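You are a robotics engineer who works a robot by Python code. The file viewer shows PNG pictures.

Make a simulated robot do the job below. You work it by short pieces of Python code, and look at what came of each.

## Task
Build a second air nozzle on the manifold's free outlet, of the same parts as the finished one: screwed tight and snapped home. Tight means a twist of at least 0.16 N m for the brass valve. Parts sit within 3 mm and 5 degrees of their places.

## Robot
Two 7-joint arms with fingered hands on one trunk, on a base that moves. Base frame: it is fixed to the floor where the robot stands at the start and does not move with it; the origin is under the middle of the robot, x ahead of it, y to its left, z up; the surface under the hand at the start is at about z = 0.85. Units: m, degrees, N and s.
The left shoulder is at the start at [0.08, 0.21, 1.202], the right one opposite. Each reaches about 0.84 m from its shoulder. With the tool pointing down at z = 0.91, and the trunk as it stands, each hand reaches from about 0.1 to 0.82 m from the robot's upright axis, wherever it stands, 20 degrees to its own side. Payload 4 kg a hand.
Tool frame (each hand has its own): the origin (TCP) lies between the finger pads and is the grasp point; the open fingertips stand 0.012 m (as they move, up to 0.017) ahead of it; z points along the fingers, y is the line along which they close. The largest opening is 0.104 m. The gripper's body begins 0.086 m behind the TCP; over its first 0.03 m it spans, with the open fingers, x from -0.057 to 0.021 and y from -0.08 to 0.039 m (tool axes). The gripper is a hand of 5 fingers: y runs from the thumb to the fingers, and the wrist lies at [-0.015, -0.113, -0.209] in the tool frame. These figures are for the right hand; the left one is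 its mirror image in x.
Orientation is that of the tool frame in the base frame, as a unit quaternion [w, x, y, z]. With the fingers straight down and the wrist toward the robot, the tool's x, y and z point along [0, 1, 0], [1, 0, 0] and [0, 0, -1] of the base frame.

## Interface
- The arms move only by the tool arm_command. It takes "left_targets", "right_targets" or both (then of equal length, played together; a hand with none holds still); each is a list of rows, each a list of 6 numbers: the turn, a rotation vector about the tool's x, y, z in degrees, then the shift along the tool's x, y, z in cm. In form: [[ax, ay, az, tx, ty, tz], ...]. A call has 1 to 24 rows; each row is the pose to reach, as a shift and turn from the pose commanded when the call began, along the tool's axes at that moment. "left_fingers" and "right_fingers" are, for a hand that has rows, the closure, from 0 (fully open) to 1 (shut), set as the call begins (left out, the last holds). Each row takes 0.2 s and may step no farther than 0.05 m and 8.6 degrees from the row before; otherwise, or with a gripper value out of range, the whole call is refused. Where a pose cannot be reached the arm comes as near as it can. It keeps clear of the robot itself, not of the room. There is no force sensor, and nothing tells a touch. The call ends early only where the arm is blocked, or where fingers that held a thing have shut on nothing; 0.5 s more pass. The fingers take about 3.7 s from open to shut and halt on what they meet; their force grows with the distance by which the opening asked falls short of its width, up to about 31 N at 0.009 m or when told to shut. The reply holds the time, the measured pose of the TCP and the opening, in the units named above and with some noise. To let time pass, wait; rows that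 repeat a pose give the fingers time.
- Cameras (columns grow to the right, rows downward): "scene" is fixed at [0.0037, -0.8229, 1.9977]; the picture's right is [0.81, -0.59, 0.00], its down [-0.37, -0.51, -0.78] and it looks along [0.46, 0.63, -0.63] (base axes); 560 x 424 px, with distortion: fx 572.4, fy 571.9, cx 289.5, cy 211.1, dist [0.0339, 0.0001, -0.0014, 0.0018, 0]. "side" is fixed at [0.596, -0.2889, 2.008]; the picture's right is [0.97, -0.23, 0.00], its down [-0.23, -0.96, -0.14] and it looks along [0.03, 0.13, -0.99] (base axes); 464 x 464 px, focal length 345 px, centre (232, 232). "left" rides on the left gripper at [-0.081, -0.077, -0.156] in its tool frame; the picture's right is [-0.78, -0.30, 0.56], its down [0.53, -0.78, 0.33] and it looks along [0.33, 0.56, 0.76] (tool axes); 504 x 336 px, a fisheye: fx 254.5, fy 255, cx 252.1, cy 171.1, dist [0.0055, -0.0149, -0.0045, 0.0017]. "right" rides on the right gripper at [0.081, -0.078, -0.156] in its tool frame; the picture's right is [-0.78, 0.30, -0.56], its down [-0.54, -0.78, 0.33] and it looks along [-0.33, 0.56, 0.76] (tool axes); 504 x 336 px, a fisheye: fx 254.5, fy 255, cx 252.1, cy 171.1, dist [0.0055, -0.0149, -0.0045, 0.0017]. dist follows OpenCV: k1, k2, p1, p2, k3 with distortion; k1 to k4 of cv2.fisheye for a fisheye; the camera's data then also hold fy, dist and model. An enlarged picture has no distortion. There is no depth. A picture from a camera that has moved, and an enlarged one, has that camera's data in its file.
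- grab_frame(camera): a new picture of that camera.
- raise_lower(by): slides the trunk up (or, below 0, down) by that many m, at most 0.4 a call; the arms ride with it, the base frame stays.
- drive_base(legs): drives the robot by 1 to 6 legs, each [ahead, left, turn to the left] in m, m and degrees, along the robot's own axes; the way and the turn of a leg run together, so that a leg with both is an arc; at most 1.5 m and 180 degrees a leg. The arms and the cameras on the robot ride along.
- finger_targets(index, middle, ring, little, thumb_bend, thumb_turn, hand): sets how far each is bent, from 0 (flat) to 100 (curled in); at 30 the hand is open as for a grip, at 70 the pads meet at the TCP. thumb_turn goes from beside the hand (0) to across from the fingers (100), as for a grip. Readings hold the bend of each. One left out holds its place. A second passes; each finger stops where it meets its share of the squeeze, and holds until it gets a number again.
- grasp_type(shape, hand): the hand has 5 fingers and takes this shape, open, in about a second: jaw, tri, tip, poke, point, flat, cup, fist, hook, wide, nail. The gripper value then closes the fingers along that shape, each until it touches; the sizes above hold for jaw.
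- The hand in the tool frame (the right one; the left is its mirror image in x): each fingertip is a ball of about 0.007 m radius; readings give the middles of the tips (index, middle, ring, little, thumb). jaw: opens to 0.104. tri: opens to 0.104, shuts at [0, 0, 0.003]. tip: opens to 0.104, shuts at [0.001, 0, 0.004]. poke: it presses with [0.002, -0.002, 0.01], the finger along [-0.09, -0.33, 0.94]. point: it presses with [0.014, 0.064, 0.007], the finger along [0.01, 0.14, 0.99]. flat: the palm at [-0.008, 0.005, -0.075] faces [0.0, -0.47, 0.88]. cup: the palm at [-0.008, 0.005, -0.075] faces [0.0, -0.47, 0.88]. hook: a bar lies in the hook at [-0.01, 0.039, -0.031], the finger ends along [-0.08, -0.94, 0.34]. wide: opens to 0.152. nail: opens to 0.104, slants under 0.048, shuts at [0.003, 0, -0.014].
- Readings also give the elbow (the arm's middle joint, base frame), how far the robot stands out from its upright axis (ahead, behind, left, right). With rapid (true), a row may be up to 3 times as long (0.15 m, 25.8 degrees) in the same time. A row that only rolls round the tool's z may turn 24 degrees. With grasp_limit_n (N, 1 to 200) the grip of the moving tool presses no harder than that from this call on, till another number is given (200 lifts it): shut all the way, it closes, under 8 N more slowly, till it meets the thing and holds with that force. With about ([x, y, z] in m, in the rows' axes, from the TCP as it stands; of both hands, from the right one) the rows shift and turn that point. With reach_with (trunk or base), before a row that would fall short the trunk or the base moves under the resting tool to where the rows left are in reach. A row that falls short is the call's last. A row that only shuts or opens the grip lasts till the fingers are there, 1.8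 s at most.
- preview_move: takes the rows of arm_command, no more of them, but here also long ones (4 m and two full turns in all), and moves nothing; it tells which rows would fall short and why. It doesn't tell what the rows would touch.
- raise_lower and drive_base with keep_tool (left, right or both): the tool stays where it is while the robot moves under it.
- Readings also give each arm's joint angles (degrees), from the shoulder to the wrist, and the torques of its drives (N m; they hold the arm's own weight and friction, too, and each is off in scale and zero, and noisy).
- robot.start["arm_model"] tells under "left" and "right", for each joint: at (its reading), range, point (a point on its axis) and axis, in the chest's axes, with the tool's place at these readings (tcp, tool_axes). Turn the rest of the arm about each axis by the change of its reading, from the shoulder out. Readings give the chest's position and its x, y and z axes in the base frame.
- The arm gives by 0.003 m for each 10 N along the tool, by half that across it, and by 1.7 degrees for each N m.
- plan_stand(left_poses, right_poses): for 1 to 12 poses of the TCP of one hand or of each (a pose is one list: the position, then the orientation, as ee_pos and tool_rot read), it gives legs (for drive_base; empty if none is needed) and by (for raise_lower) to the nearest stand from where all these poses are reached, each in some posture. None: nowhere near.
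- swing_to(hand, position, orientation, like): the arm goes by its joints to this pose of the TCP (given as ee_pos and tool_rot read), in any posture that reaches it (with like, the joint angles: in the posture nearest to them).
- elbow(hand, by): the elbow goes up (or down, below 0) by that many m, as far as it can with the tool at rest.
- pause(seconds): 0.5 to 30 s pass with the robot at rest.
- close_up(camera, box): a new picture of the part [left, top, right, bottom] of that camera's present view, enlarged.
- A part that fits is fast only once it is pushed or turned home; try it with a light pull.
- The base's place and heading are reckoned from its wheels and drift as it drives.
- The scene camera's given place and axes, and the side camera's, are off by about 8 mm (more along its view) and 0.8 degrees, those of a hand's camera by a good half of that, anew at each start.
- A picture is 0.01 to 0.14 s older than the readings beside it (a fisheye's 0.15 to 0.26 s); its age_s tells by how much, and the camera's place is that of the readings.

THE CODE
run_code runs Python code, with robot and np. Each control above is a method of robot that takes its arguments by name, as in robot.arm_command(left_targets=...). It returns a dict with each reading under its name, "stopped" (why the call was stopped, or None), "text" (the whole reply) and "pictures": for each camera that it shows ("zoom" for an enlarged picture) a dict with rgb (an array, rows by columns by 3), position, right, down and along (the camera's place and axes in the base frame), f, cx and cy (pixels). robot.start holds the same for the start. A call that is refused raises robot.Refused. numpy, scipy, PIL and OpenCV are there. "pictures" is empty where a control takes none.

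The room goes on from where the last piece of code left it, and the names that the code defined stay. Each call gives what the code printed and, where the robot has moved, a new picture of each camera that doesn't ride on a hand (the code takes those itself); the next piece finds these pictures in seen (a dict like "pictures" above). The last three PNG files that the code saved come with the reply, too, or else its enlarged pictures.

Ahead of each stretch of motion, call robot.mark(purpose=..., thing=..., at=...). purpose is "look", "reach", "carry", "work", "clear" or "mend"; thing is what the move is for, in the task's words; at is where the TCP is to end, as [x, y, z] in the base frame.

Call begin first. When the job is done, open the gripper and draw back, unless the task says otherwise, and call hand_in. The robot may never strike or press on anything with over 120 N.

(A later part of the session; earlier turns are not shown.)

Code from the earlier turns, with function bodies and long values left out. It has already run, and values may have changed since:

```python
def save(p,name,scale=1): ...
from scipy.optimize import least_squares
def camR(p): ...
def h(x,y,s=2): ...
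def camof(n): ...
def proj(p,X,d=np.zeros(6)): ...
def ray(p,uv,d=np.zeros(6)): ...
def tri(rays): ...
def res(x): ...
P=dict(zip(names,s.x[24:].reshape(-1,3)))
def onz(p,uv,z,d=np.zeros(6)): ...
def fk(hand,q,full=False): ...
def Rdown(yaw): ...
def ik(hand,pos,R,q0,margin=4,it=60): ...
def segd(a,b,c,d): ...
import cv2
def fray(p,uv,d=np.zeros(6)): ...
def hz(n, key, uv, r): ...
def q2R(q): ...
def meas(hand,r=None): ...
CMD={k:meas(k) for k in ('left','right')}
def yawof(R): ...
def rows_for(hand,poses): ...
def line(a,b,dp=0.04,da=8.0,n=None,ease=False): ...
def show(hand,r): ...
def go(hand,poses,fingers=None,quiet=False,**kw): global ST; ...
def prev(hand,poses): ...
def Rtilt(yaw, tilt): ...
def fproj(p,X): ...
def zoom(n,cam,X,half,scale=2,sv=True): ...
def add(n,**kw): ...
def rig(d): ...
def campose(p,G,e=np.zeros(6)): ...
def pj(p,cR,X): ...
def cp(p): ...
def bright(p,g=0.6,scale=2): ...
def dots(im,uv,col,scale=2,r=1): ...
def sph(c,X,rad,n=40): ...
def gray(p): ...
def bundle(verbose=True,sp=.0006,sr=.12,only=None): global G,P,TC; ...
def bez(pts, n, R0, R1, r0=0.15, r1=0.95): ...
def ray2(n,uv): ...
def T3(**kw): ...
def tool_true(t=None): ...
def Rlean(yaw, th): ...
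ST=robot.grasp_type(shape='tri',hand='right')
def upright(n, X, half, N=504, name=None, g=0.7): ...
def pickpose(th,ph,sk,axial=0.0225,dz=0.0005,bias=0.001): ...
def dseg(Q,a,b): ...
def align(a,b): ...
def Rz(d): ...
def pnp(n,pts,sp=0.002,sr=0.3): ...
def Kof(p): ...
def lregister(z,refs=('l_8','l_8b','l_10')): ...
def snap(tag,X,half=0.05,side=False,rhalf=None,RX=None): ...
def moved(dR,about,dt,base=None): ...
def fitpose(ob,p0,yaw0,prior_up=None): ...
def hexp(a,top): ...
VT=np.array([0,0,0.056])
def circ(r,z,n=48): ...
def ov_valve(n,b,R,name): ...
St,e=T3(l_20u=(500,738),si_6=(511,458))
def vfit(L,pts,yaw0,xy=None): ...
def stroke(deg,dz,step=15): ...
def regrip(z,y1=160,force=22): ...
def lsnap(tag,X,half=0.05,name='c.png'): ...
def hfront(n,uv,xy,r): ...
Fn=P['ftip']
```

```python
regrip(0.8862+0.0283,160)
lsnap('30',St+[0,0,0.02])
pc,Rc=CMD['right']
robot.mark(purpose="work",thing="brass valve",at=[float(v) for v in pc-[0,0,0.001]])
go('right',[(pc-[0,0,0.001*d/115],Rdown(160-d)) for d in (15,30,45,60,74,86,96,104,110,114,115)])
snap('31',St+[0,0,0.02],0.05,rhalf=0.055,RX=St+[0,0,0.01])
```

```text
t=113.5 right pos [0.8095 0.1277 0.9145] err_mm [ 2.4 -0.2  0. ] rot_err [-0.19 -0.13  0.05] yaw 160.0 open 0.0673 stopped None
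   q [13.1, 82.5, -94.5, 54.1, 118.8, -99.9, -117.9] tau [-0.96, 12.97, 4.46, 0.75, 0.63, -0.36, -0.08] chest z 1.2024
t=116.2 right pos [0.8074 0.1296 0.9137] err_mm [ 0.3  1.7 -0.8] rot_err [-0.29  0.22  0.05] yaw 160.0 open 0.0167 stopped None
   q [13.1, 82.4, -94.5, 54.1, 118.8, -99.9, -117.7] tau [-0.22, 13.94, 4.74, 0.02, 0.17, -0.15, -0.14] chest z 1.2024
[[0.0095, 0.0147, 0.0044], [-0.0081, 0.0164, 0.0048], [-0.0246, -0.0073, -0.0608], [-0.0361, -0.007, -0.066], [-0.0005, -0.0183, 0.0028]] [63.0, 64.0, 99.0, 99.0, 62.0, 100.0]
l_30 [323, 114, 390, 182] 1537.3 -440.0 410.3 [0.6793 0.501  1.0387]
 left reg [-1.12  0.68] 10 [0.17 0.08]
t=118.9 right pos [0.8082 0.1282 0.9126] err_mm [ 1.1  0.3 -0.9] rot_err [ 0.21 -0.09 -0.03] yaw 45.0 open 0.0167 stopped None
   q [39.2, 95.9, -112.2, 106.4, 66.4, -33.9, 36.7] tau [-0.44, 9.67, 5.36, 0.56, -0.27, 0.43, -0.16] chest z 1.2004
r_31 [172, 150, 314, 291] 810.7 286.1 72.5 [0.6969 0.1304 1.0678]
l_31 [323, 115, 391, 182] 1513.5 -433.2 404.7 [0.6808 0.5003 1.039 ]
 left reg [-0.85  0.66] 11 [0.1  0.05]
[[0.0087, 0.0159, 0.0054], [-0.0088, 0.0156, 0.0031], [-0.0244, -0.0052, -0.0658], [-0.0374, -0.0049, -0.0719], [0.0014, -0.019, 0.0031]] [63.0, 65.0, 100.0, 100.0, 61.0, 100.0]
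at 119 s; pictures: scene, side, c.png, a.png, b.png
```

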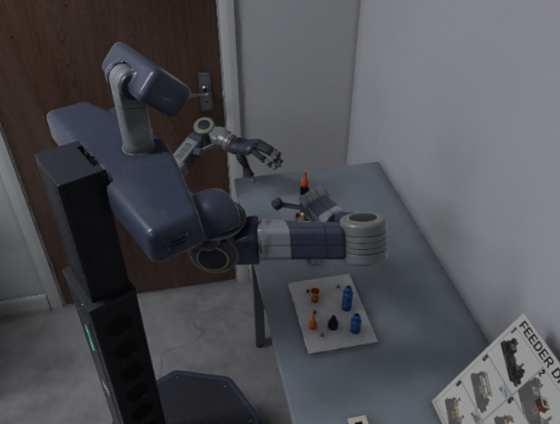

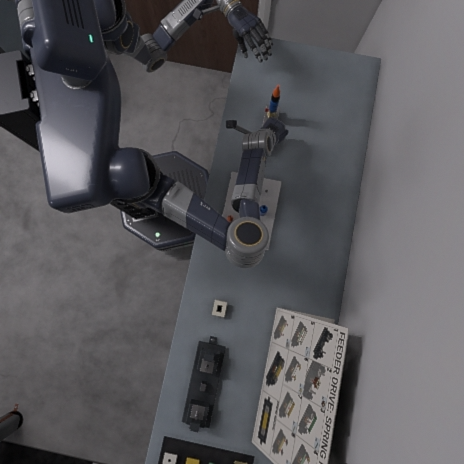

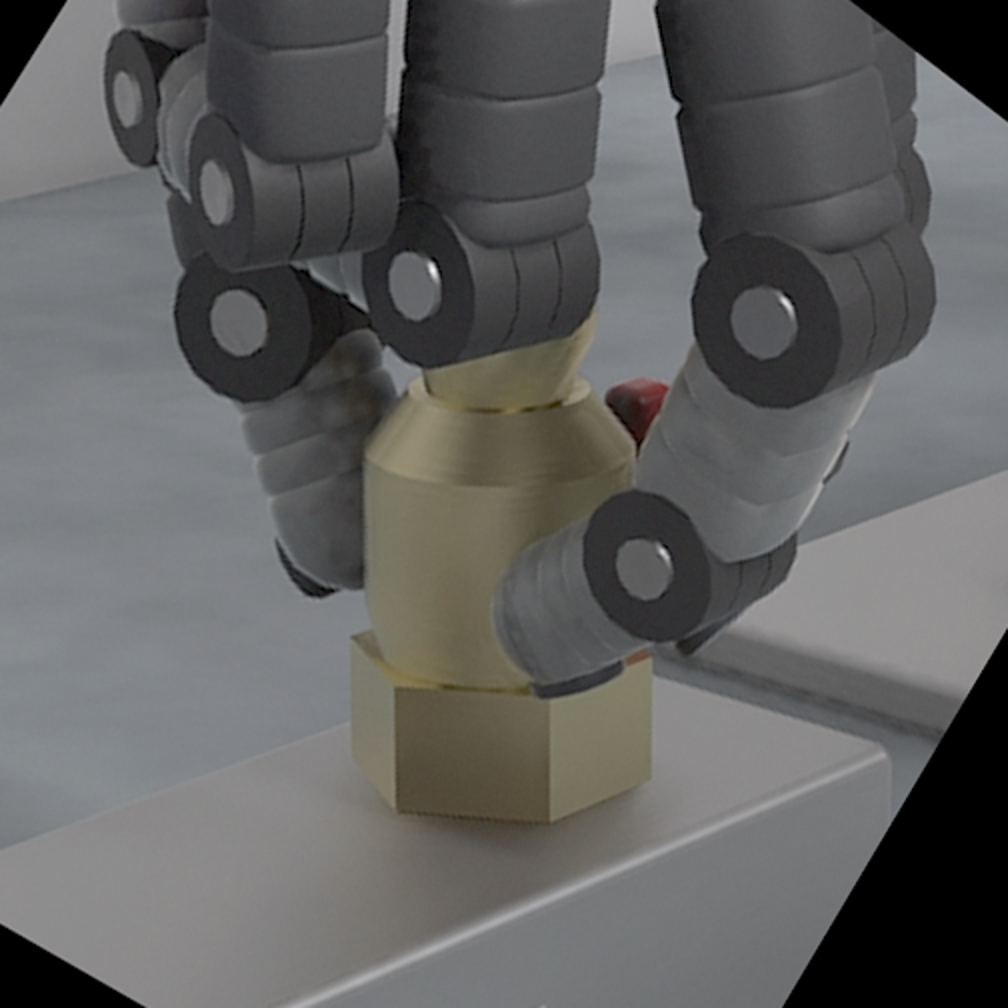

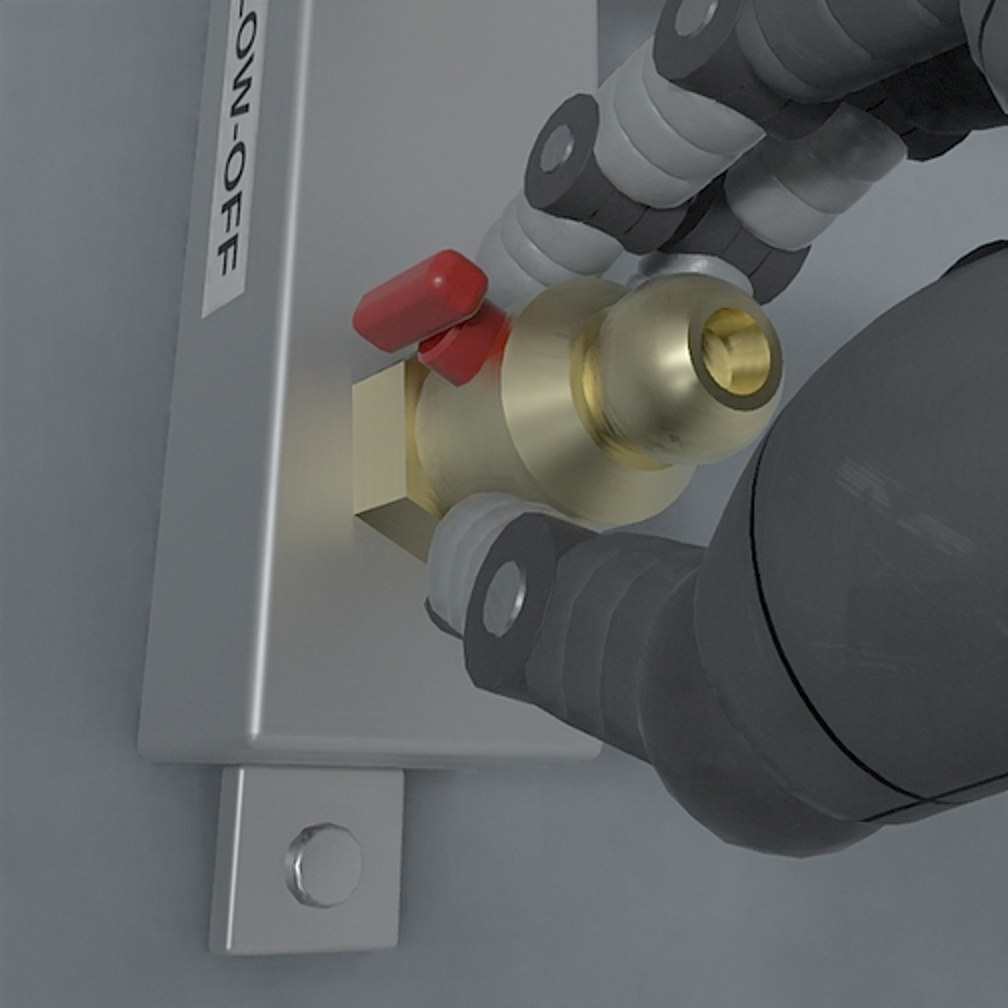

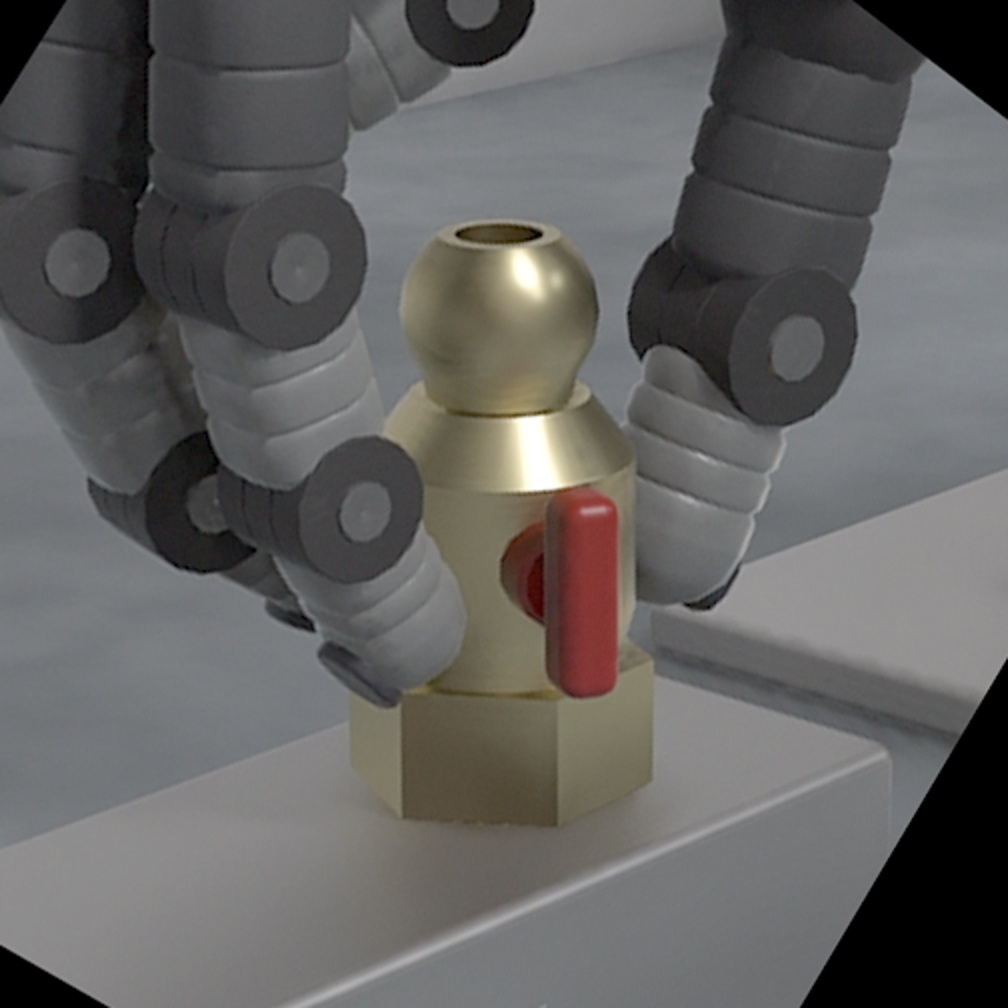

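```python
vfit('l_31u',[(VT,(499,234)),(hexp(0,0),(557,827)),(hexp(300,0),(403,818)),(hexp(60,0),(652,782)),(hexp(60,1),(653,660)),(hexp(240,0),(350,765))],130)
pc,Rc=CMD['right']
go('right',[(pc,Rdown(45-d)) for d in (8,17,26,33,38,40,40)])
snap('32',St+[0,0,0.02],0.05,rhalf=0.055,RX=St+[0,0,0.01])
```

```text
valve base z 0.8856 yaw 129.8 side px -1.7 rms 0.48
t=120.4 right pos [0.8078 0.1282 0.9125] err_mm [ 0.7  0.3 -1. ] rot_err [-0.16 -0.01 -0.06] yaw 4.9 open 0.0164 stopped None
   q [30.2, 86.8, -106.1, 110.6, 42.7, -71.3, 88.3] tau [-0.39, 9.84, 4.91, 0.83, -0.73, -0.06, -0.15] chest z 1.2027
r_32 [174, 152, 315, 293] 814.0 280.6 64.6 [0.7255 0.2031 1.0687]
l_32 [323, 115, 391, 182] 1513.5 -433.2 404.7 [0.6805 0.5008 1.039 ]
 left reg [-0.25 -0.09] 12 [0.15 0.12]
[[0.0099, 0.0131, 0.0053], [-0.009, 0.015, 0.0044], [-0.0244, -0.0052, -0.0658], [-0.0374, -0.0049, -0.0719], [-0.0007, -0.0193, 0.0029]] [63.0, 64.0, 100.0, 100.0, 62.0, 100.0]
at 120 s; pictures: scene, side, a.png, b.png
```

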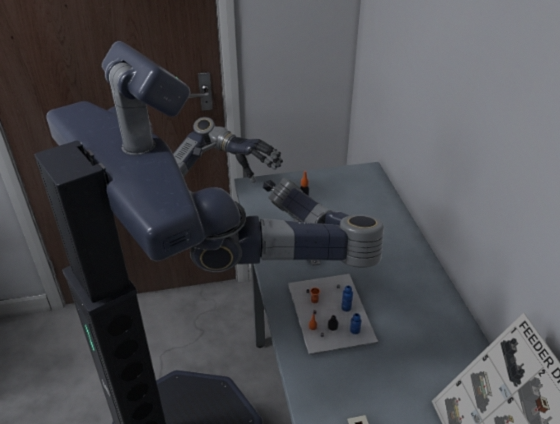

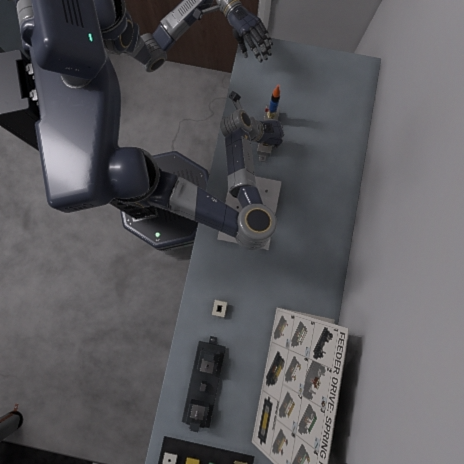

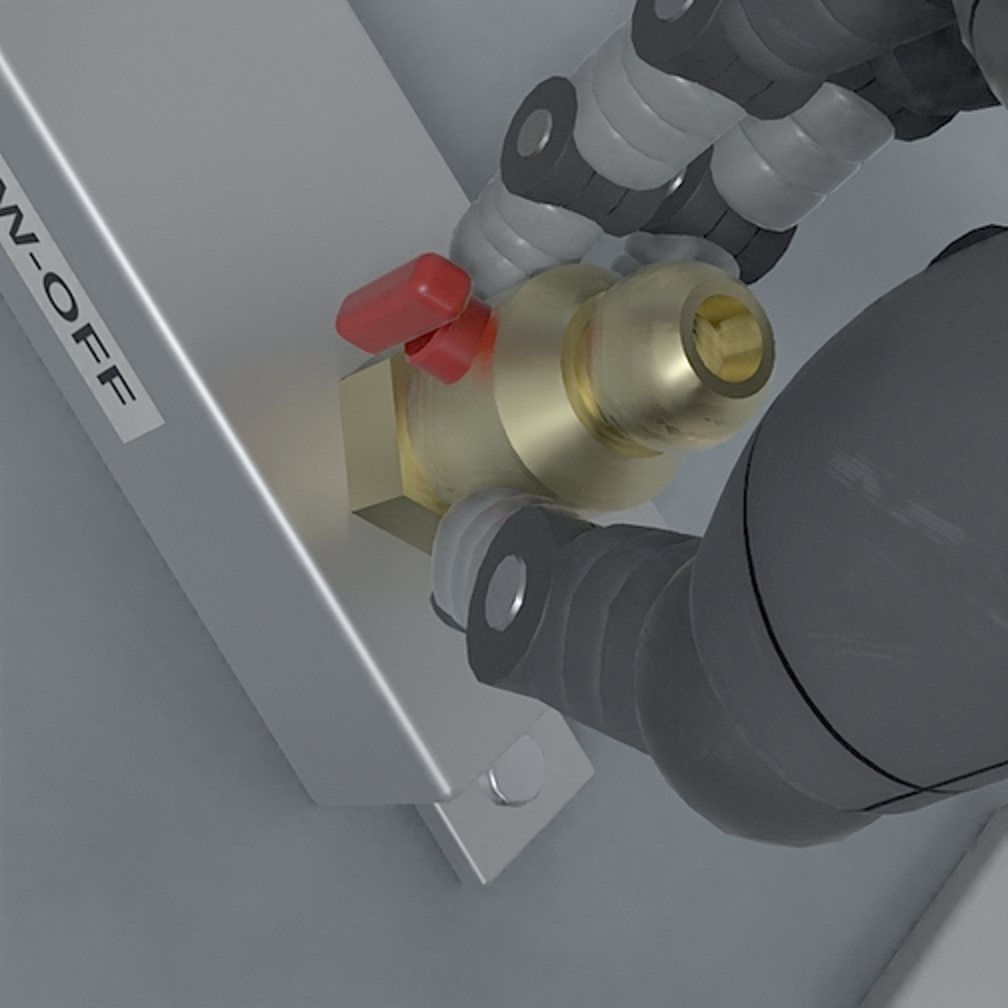

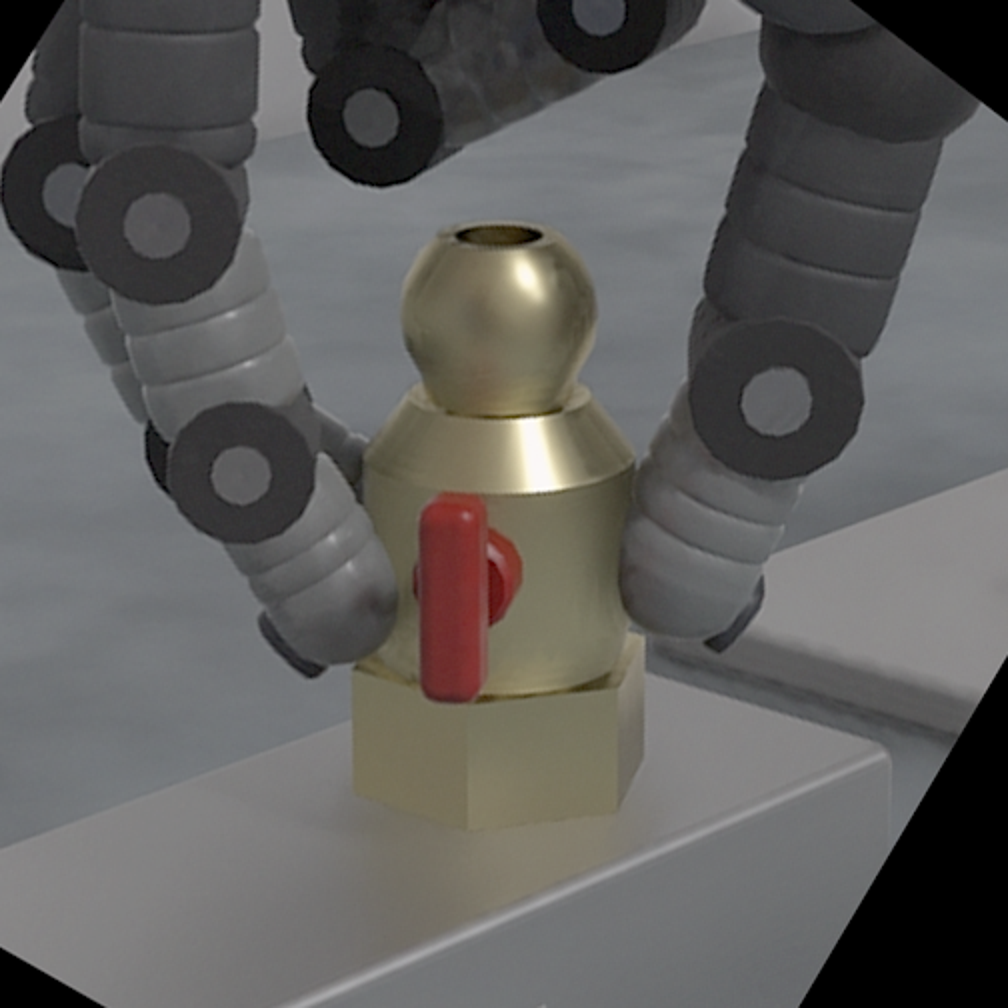

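```python
vfit('l_32u',[(VT,(499,236)),(hexp(0,0),(469,829)),(hexp(300,0),(354,793)),(hexp(60,0),(616,811)),(hexp(60,1),(617,687)),(hexp(300,1),(352,670))],97)
pc,Rc=CMD['right']
go('right',[(pc,Rdown(5-d)) for d in (5,11,17,22,26,27,27)])
snap('33',St+[0,0,0.02],0.05,rhalf=0.055,RX=St+[0,0,0.01])
```

```text
valve base z 0.8855 yaw 97.6 side px -2.5 rms 0.22
t=122.0 right pos [0.808  0.1299 0.9117] err_mm [ 0.9  2.  -1.8] rot_err [ 0.13 -0.19  0.24] yaw -21.8 open 0.0163 stopped None
   q [19.4, 83.8, -102.6, 105.0, 45.5, -92.8, 111.6] tau [-0.2, 10.34, 5.11, 1.01, -0.67, -0.95, 0.01] chest z 1.2017
r_33 [177, 152, 317, 291] 823.7 271.1 67.3 [0.7666 0.2341 1.0689]
l_33 [323, 115, 390, 183] 1539.6 -440.7 403.4 [0.6794 0.5014 1.0391]
 left reg [ 1.05 -1.44] 12 [0.08 0.07]
[[0.009, 0.0133, 0.0042], [-0.0088, 0.0157, 0.0041], [-0.0244, -0.0052, -0.0658], [-0.0374, -0.0049, -0.0719], [-0.0037, -0.0179, 0.003]] [65.0, 63.0, 100.0, 100.0, 62.0, 100.0]
at 122 s; pictures: scene, side, a.png, b.png
```

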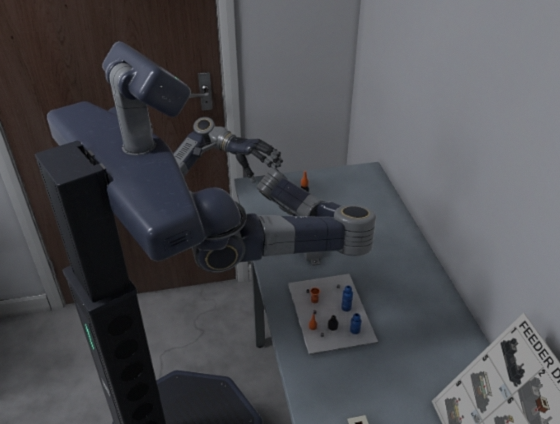

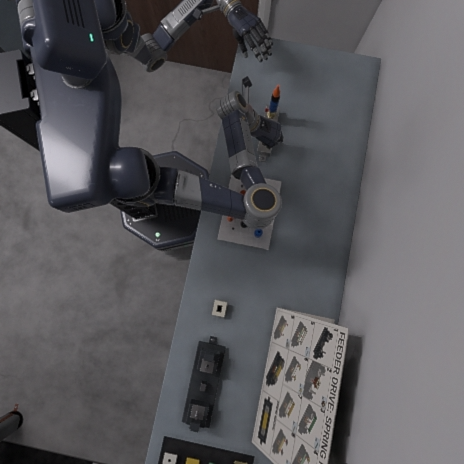

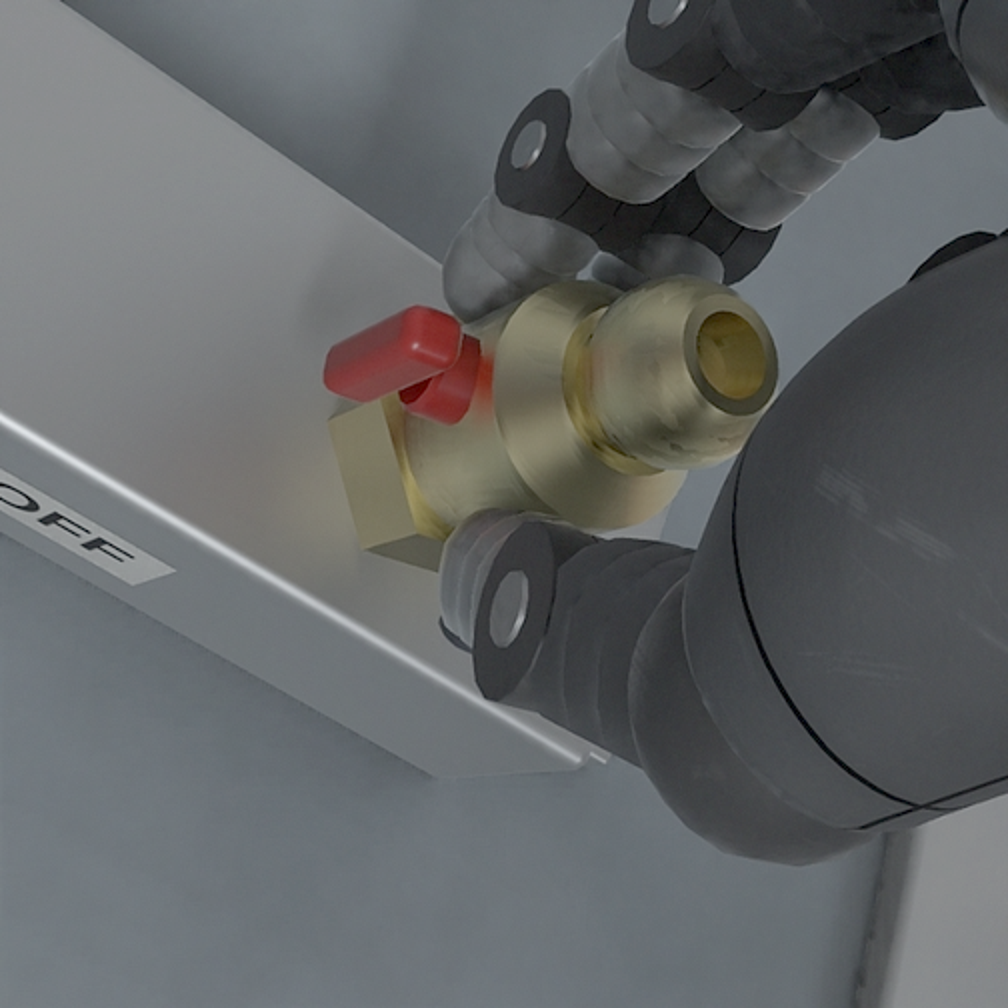

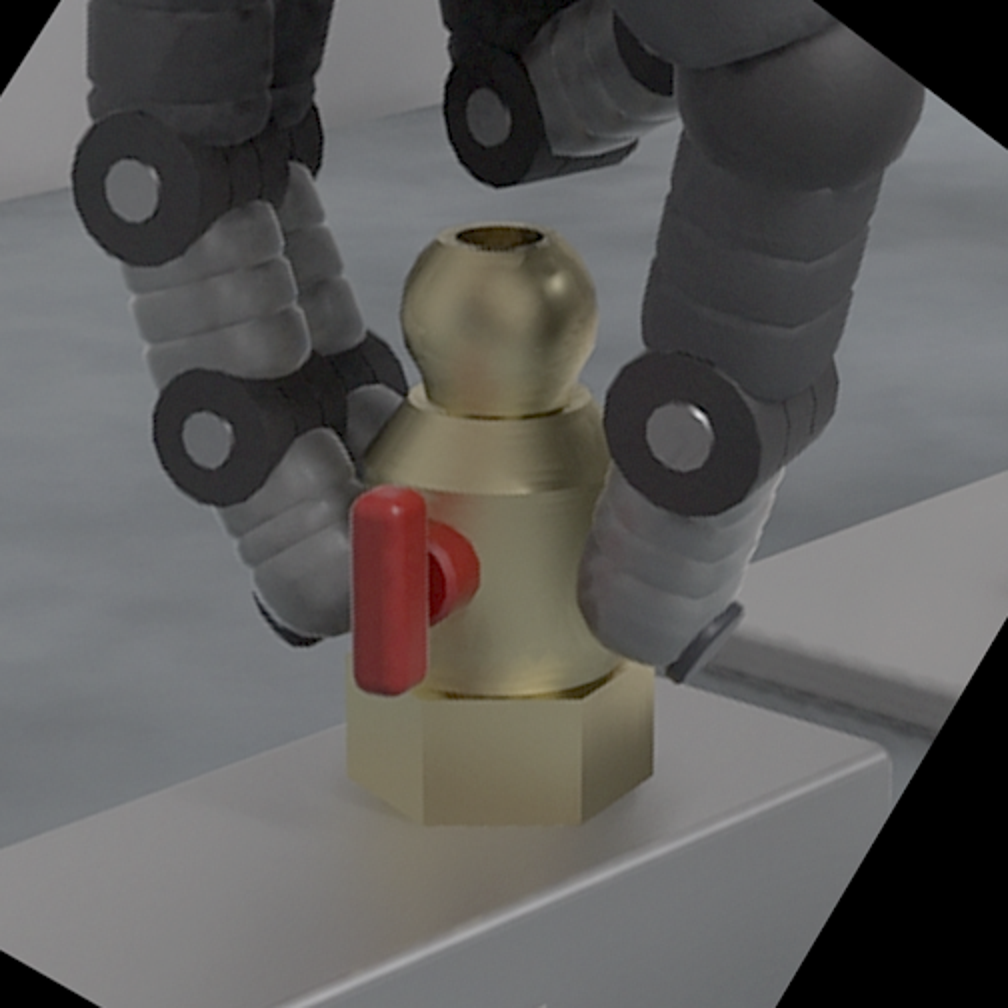

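```python
vfit('l_33u',[(VT,(499,238)),(hexp(0,0),(424,825)),(hexp(300,0),(348,777)),(hexp(60,0),(582,824)),(hexp(60,1),(583,698)),(hexp(120,0),(653,774))],80)
pc,Rc=CMD['right']
pth=[(pc,Rdown(-22-d)) for d in (3,8,13,17,19.5,20,20)]
prev('right',pth)
go('right',pth,fingers=1.0,grasp_limit_n=28)
snap('34',St+[0,0,0.02],0.05,rhalf=0.055,RX=St+[0,0,0.01])
```

```text
valve base z 0.8854 yaw 79.8 side px -1.7 rms 0.50
every row is in reach
right fingertips at the last pose, as now bent (base frame): [[0.823, 0.126, 0.909], [0.813, 0.11, 0.909], [0.787, 0.113, 0.979], [0.779, 0.104, 0.984], [0.792, 0.137, 0.911]]
t=123.7 right pos [0.8064 0.127  0.9114] err_mm [-0.7 -0.9 -2.1] rot_err [-0.1  -0.05  0.41] yaw -41.6 open 0.0143 stopped None
   q [12.4, 83.7, -101.2, 97.3, 52.9, -103.1, 127.2] tau [-0.68, 11.6, 5.44, 0.42, -1.23, -0.15, 0.22] chest z 1.2015
r_34 [174, 151, 313, 291] 828.6 284.7 67.3 [0.8044 0.2406 1.0702]
l_34 [322, 115, 390, 182] 1520.5 -429.0 405.1 [0.6787 0.4999 1.039 ]
 left reg [-0.73  0.11] 12 [0.14 0.07]
[[0.0032, 0.0167, 0.0037], [-0.0104, 0.0129, 0.0034], [-0.0244, -0.0052, -0.0658], [-0.0374, -0.0049, -0.0719], [-0.0013, -0.0178, 0.002]] [62.0, 66.0, 100.0, 100.0, 62.0, 100.0]
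at 124 s; pictures: scene, side, a.png, b.png
```

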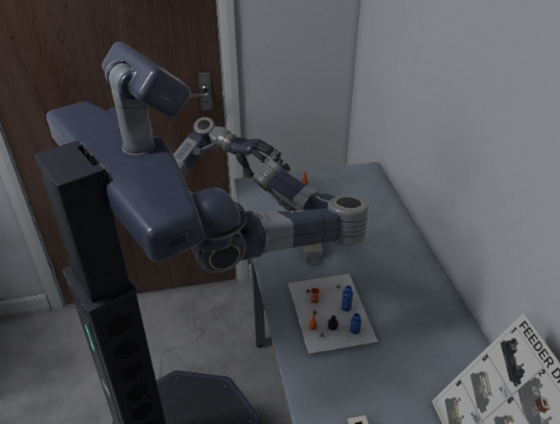

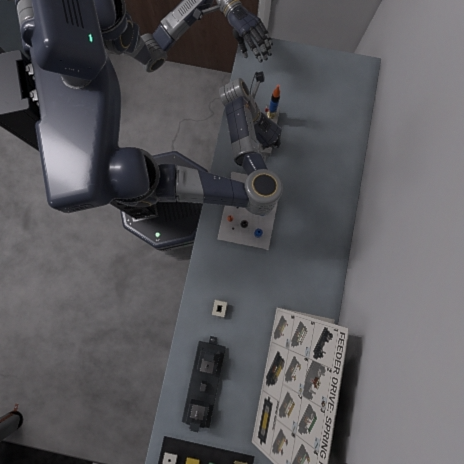

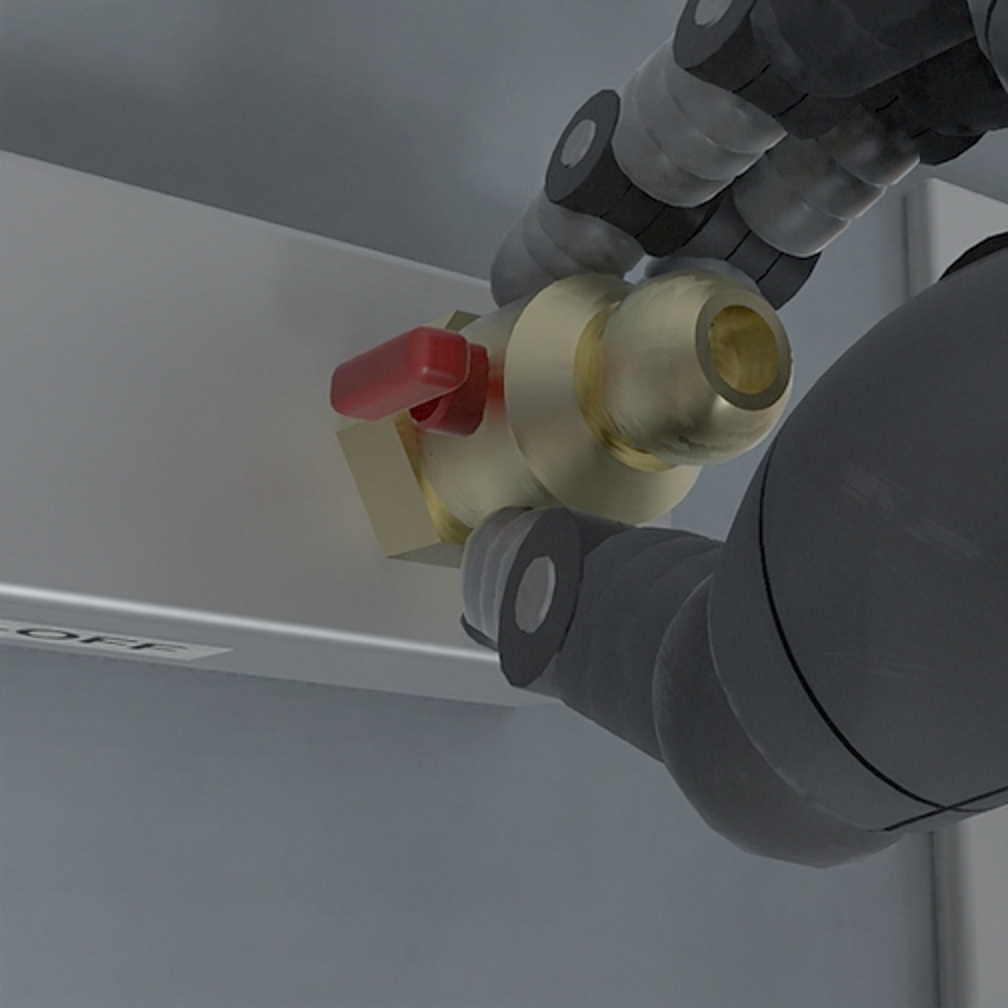

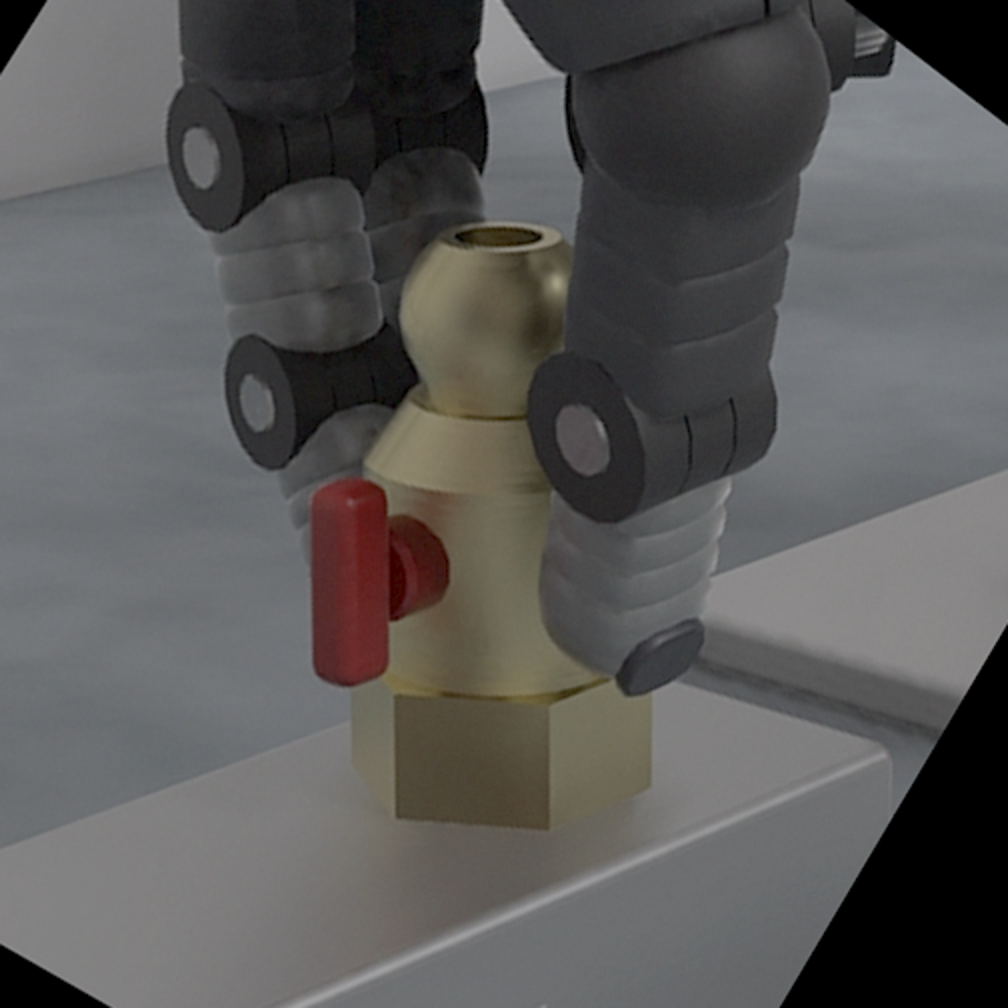

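```python
vfit('l_34u',[(VT,(499,238)),(hexp(0,0),(396,818)),(hexp(0,1),(394,695)),(hexp(60,0),(549,830)),(hexp(60,1),(550,704)),(hexp(120,0),(651,788))],66)
def grabs():
    o={}
    o['rw']=dict(robot.close_up(camera='right',box=[70,60,330,320])['pictures']['zoom'])
    o['sw']=dict(robot.close_up(camera='side',box=[212,65,292,150])['pictures']['zoom'])
    return o
A_=grabs();STa=ST
robot.mark(purpose="clear",thing="brass valve",at=[float(v) for v in CMD['right'][0]])
go('right',[CMD['right']],fingers=0.5)
B_=grabs()
print(np.array(STa['right_joint torques'])-ST['right_joint torques'],np.array(STa['right_joint angles'])-ST['right_joint angles'])
p_,Rt_,pts,axs=fk('right',ST['right_joint angles'],True)
J=np.r_[np.cross(axs,p_-pts).T,axs.T];dt_=np.array(STa['right_joint torques'])-ST['right_joint torques']
w=1/np.array([.3,.3,.3,.3,.08,.08,.03]);print('wrench',np.linalg.lstsq(J.T*w[:,None],dt_*w,rcond=None)[0],np.sqrt(np.diag(np.linalg.inv((J*w**2)@J.T))))
bright(B_['rw']).save('a.png')
lsnap('35',St+[0,0,0.02])
```

```text
valve base z 0.8853 yaw 66.5 side px -1.7 rms 0.49
t=125.3 right pos [0.806  0.1275 0.912 ] err_mm [-1.1 -0.4 -1.5] rot_err [-0.21 -0.09  0.16] yaw -41.8 open 0.0524 stopped None
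   q [12.2, 83.6, -101.1, 97.0, 52.9, -103.2, 127.4] tau [-0.75, 11.02, 4.72, 1.4, -0.67, -0.37, -0.08] chest z 1.201
[ 0.07  0.58  0.72 -0.98 -0.56  0.22  0.3 ] [ 0.2  0.1 -0.1  0.3  0.   0.1 -0.2]
wrench [ 3.3315  2.1546  0.0137 -0.1983  0.1286 -0.3717] [1.0094 1.2807 0.8751 0.2913 0.2241 0.1774]
l_35 [323, 114, 391, 182] 1511.1 -432.5 408.0 [0.6788 0.5012 1.0391]
 left reg [0.64 0.24] 12 [0.09 0.13]
at 125 s; pictures: scene, side, a.png, c.png
```

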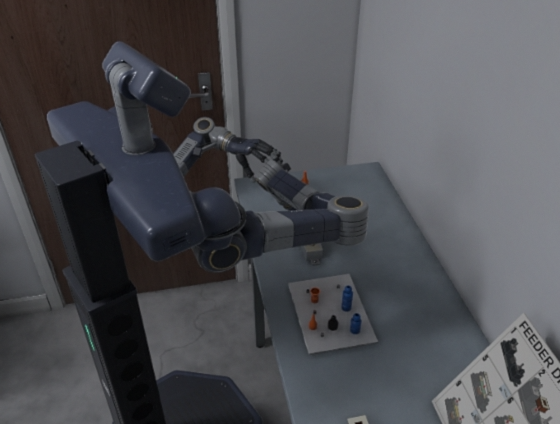

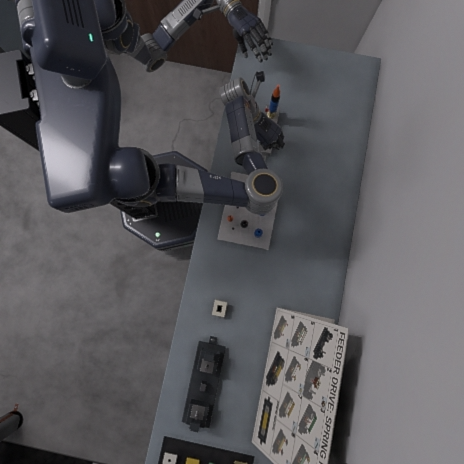

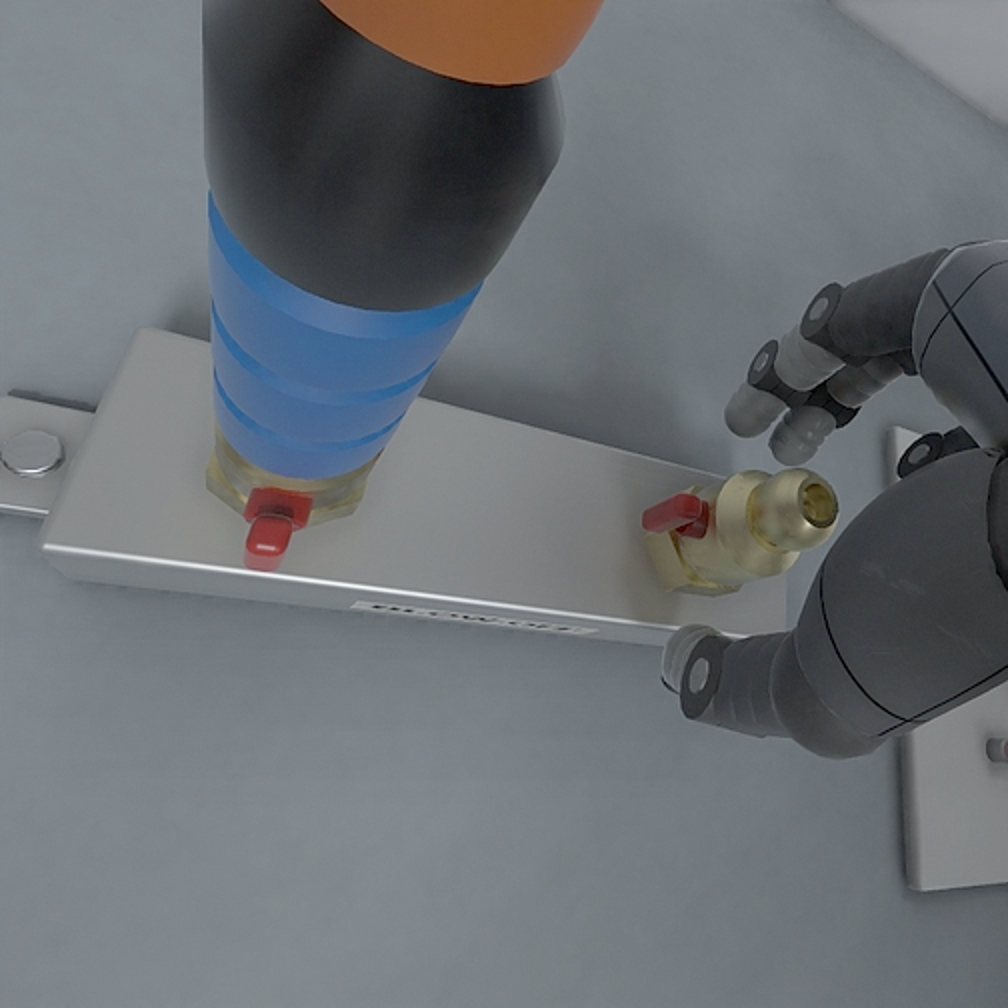

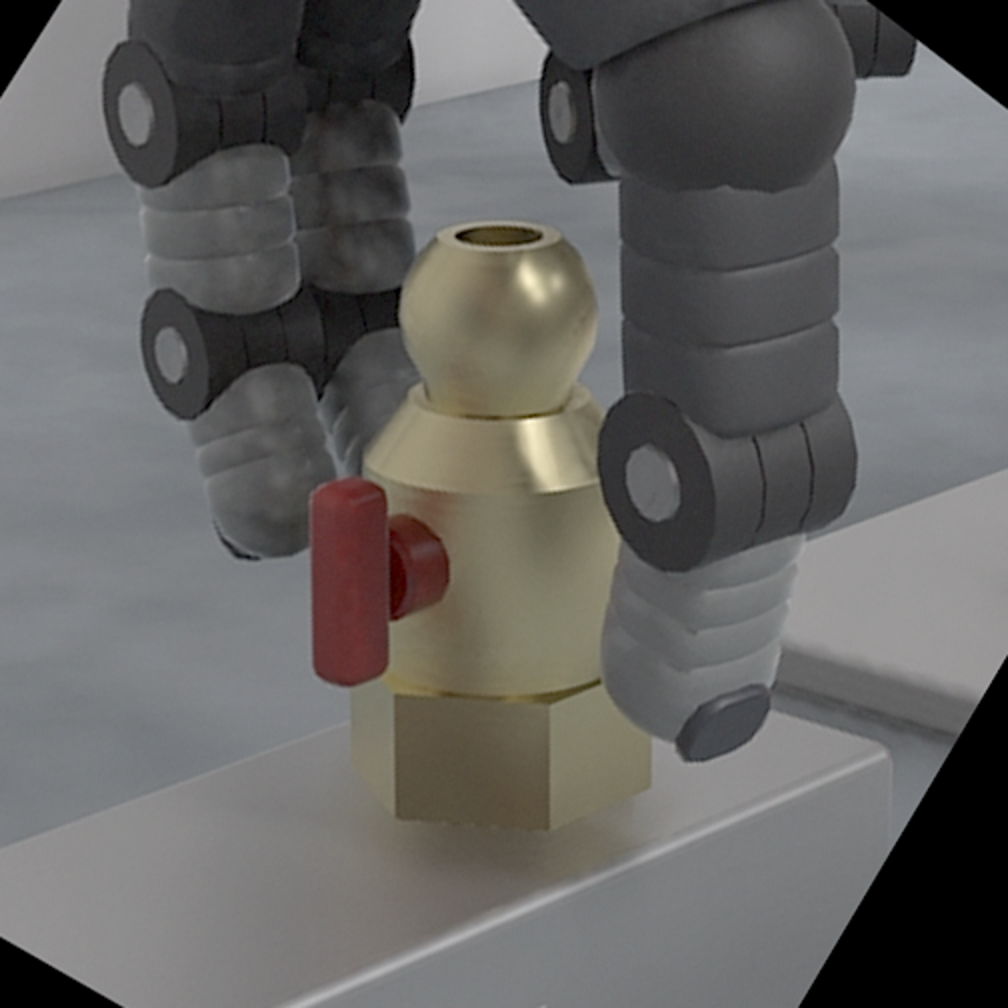

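```python
za=dict(A_['rw'],cam='right',t=-1);zb=dict(B_['rw'],cam='right',t=-1)
ga,gb=gray(za).astype('uint8'),gray(zb).astype('uint8')
feat=[((47,547),.885),((141,330),.885),((32,452),.859),((265,547),.920),((354,604),.878),((400,610),.872),((520,624),.872),((597,632),.878),((817,504),.9413),((685,507),.92),((916,888),.857),((210,485),.8854),((892,428),.857),((12,393),.856),((483,283),.99),((556,72),1.02),((211,192),.99)]
pb=np.array([h(*u) for u,_ in feat],'float32')[:,None]
pa,st_,er=cv2.calcOpticalFlowPyrLK(gb,ga,pb,None,winSize=(15,15),maxLevel=1,criteria=(3,60,0.001))
d=(pa-pb)[:,0];print(d.round(2).tolist())
cR=campose(zb,G);Xs=[]
for (u,zz),uv in zip(feat,pb[:,0]):
    v=cR[1]@np.array([(uv[0]-zb['cx'])/zb['f'],(uv[1]-zb['cy'])/zb['f'],1]);Xs.append(cR[0]+v*(zz-cR[0][2])/v[2])
Xs=np.array(Xs);zb['tool']=meas('right')
s=least_squares(lambda e:(pj(zb,campose(zb,G,e),Xs)-pa[:,0]).ravel(),np.zeros(6),x_scale=1e-3,loss='soft_l1',f_scale=0.15)
print((s.x[:3]*1000).round(2),np.degrees(s.x[3:]).round(3),np.median(np.abs(s.fun)))
```

```text
[[1.5099999904632568, -3.430000066757202], [2.549999952316284, -2.5399999618530273], [-10.84000015258789, -1.7100000381469727], [0.7099999785423279, -3.2699999809265137], [0.41999998688697815, -1.9500000476837158], [0.23000000417232513, -1.659999966621399], [-0.1599999964237213, -1.159999966621399], [0.8100000023841858, -0.800000011920929], [0.12999999523162842, -0.33000001311302185], [0.38999998569488525, -0.8399999737739563], [-0.1599999964237213, 1.190000057220459], [1.75, -2.2799999713897705], [-0.2199999988079071, -0.25], [3.259999990463257, -2.369999885559082], [1.2000000476837158, -4.829999923706055], [0.07999999821186066, -4.599999904632568], [2.4200000762939453, -4.440000057220459]]
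[-0.23  0.22  0.09] [ 0.042 -0.131  0.435] 0.1664142454115165
at 125 s; pictures: none, as the robot has not moved
```

```python
pc,Rc=CMD['right']
robot.mark(purpose="reach",thing="brass valve",at=[float(v) for v in pc])
go('right',[(pc,Rdown(y)) for y in (-34,-22,-12,-8)],fingers=0.62)
go('right',[CMD['right']],fingers=1.0,grasp_limit_n=31)
print(ST['right_fingertips'])
robot.mark(purpose="work",thing="brass valve",at=[float(v) for v in pc])
go('right',[(pc+np.array([0.0008,0.0005,0])*d/34,Rdown(-8-d)) for d in (1,4,10,17,23,28,32,34,34,34)])
A_=grabs();STa=ST
snap('36',St+[0,0,0.02],0.05,rhalf=0.055,RX=St+[0,0,0.01])
```

```text
t=126.6 right pos [0.8067 0.1275 0.9141] err_mm [-0.4 -0.4  0.6] rot_err [-0.42 -0.21 -0.11] yaw -8.1 open 0.0389 stopped None
   q [24.1, 88.7, -106.5, 109.0, 45.4, -80.7, 102.4] tau [-0.44, 9.82, 5.1, 1.24, -0.83, -0.09, -0.05] chest z 1.2
t=128.3 right pos [0.8071 0.1279 0.9128] err_mm [ 0.   0.  -0.7] rot_err [-0.26 -0.23 -0.35] yaw -8.3 open 0.0169 stopped None
   q [24.0, 88.6, -106.6, 109.0, 45.2, -80.8, 102.7] tau [-0.75, 9.76, 5.03, 1.48, -0.61, -0.08, -0.15] chest z 1.2
[[0.0093, 0.0147, 0.0039], [-0.0081, 0.0142, 0.004], [-0.0254, -0.0071, -0.06], [-0.0359, -0.0067, -0.0661], [0.0006, -0.0179, 0.003]]
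t=130.8 right pos [0.8047 0.1256 0.912 ] err_mm [-3.2 -2.8 -1.5] rot_err [-0.5   0.28  0.16] yaw -41.8 open 0.0129 stopped None
   q [12.3, 83.5, -101.0, 97.2, 53.1, -103.6, 127.0] tau [-1.91, 12.73, 7.22, -0.32, -2.88, 1.97, 0.49] chest z 1.2016
r_36 [170, 148, 312, 290] 810.7 293.6 77.8 [0.804  0.2385 1.0675]
l_36 [322, 115, 389, 182] 1547.0 -436.4 407.3 [0.6776 0.5005 1.0394]
 left reg [-0.49  2.43] 9 [0.18 0.18]
[[0.0069, 0.0161, 0.004], [-0.0104, 0.0078, 0.0018], [-0.0257, -0.0047, -0.0656], [-0.0359, -0.0057, -0.0711], [-0.0043, -0.0167, 0.0018]] [63.0, 70.0, 100.0, 100.0, 62.0, 100.0]
at 131 s; pictures: scene, side, a.png, b.png
```

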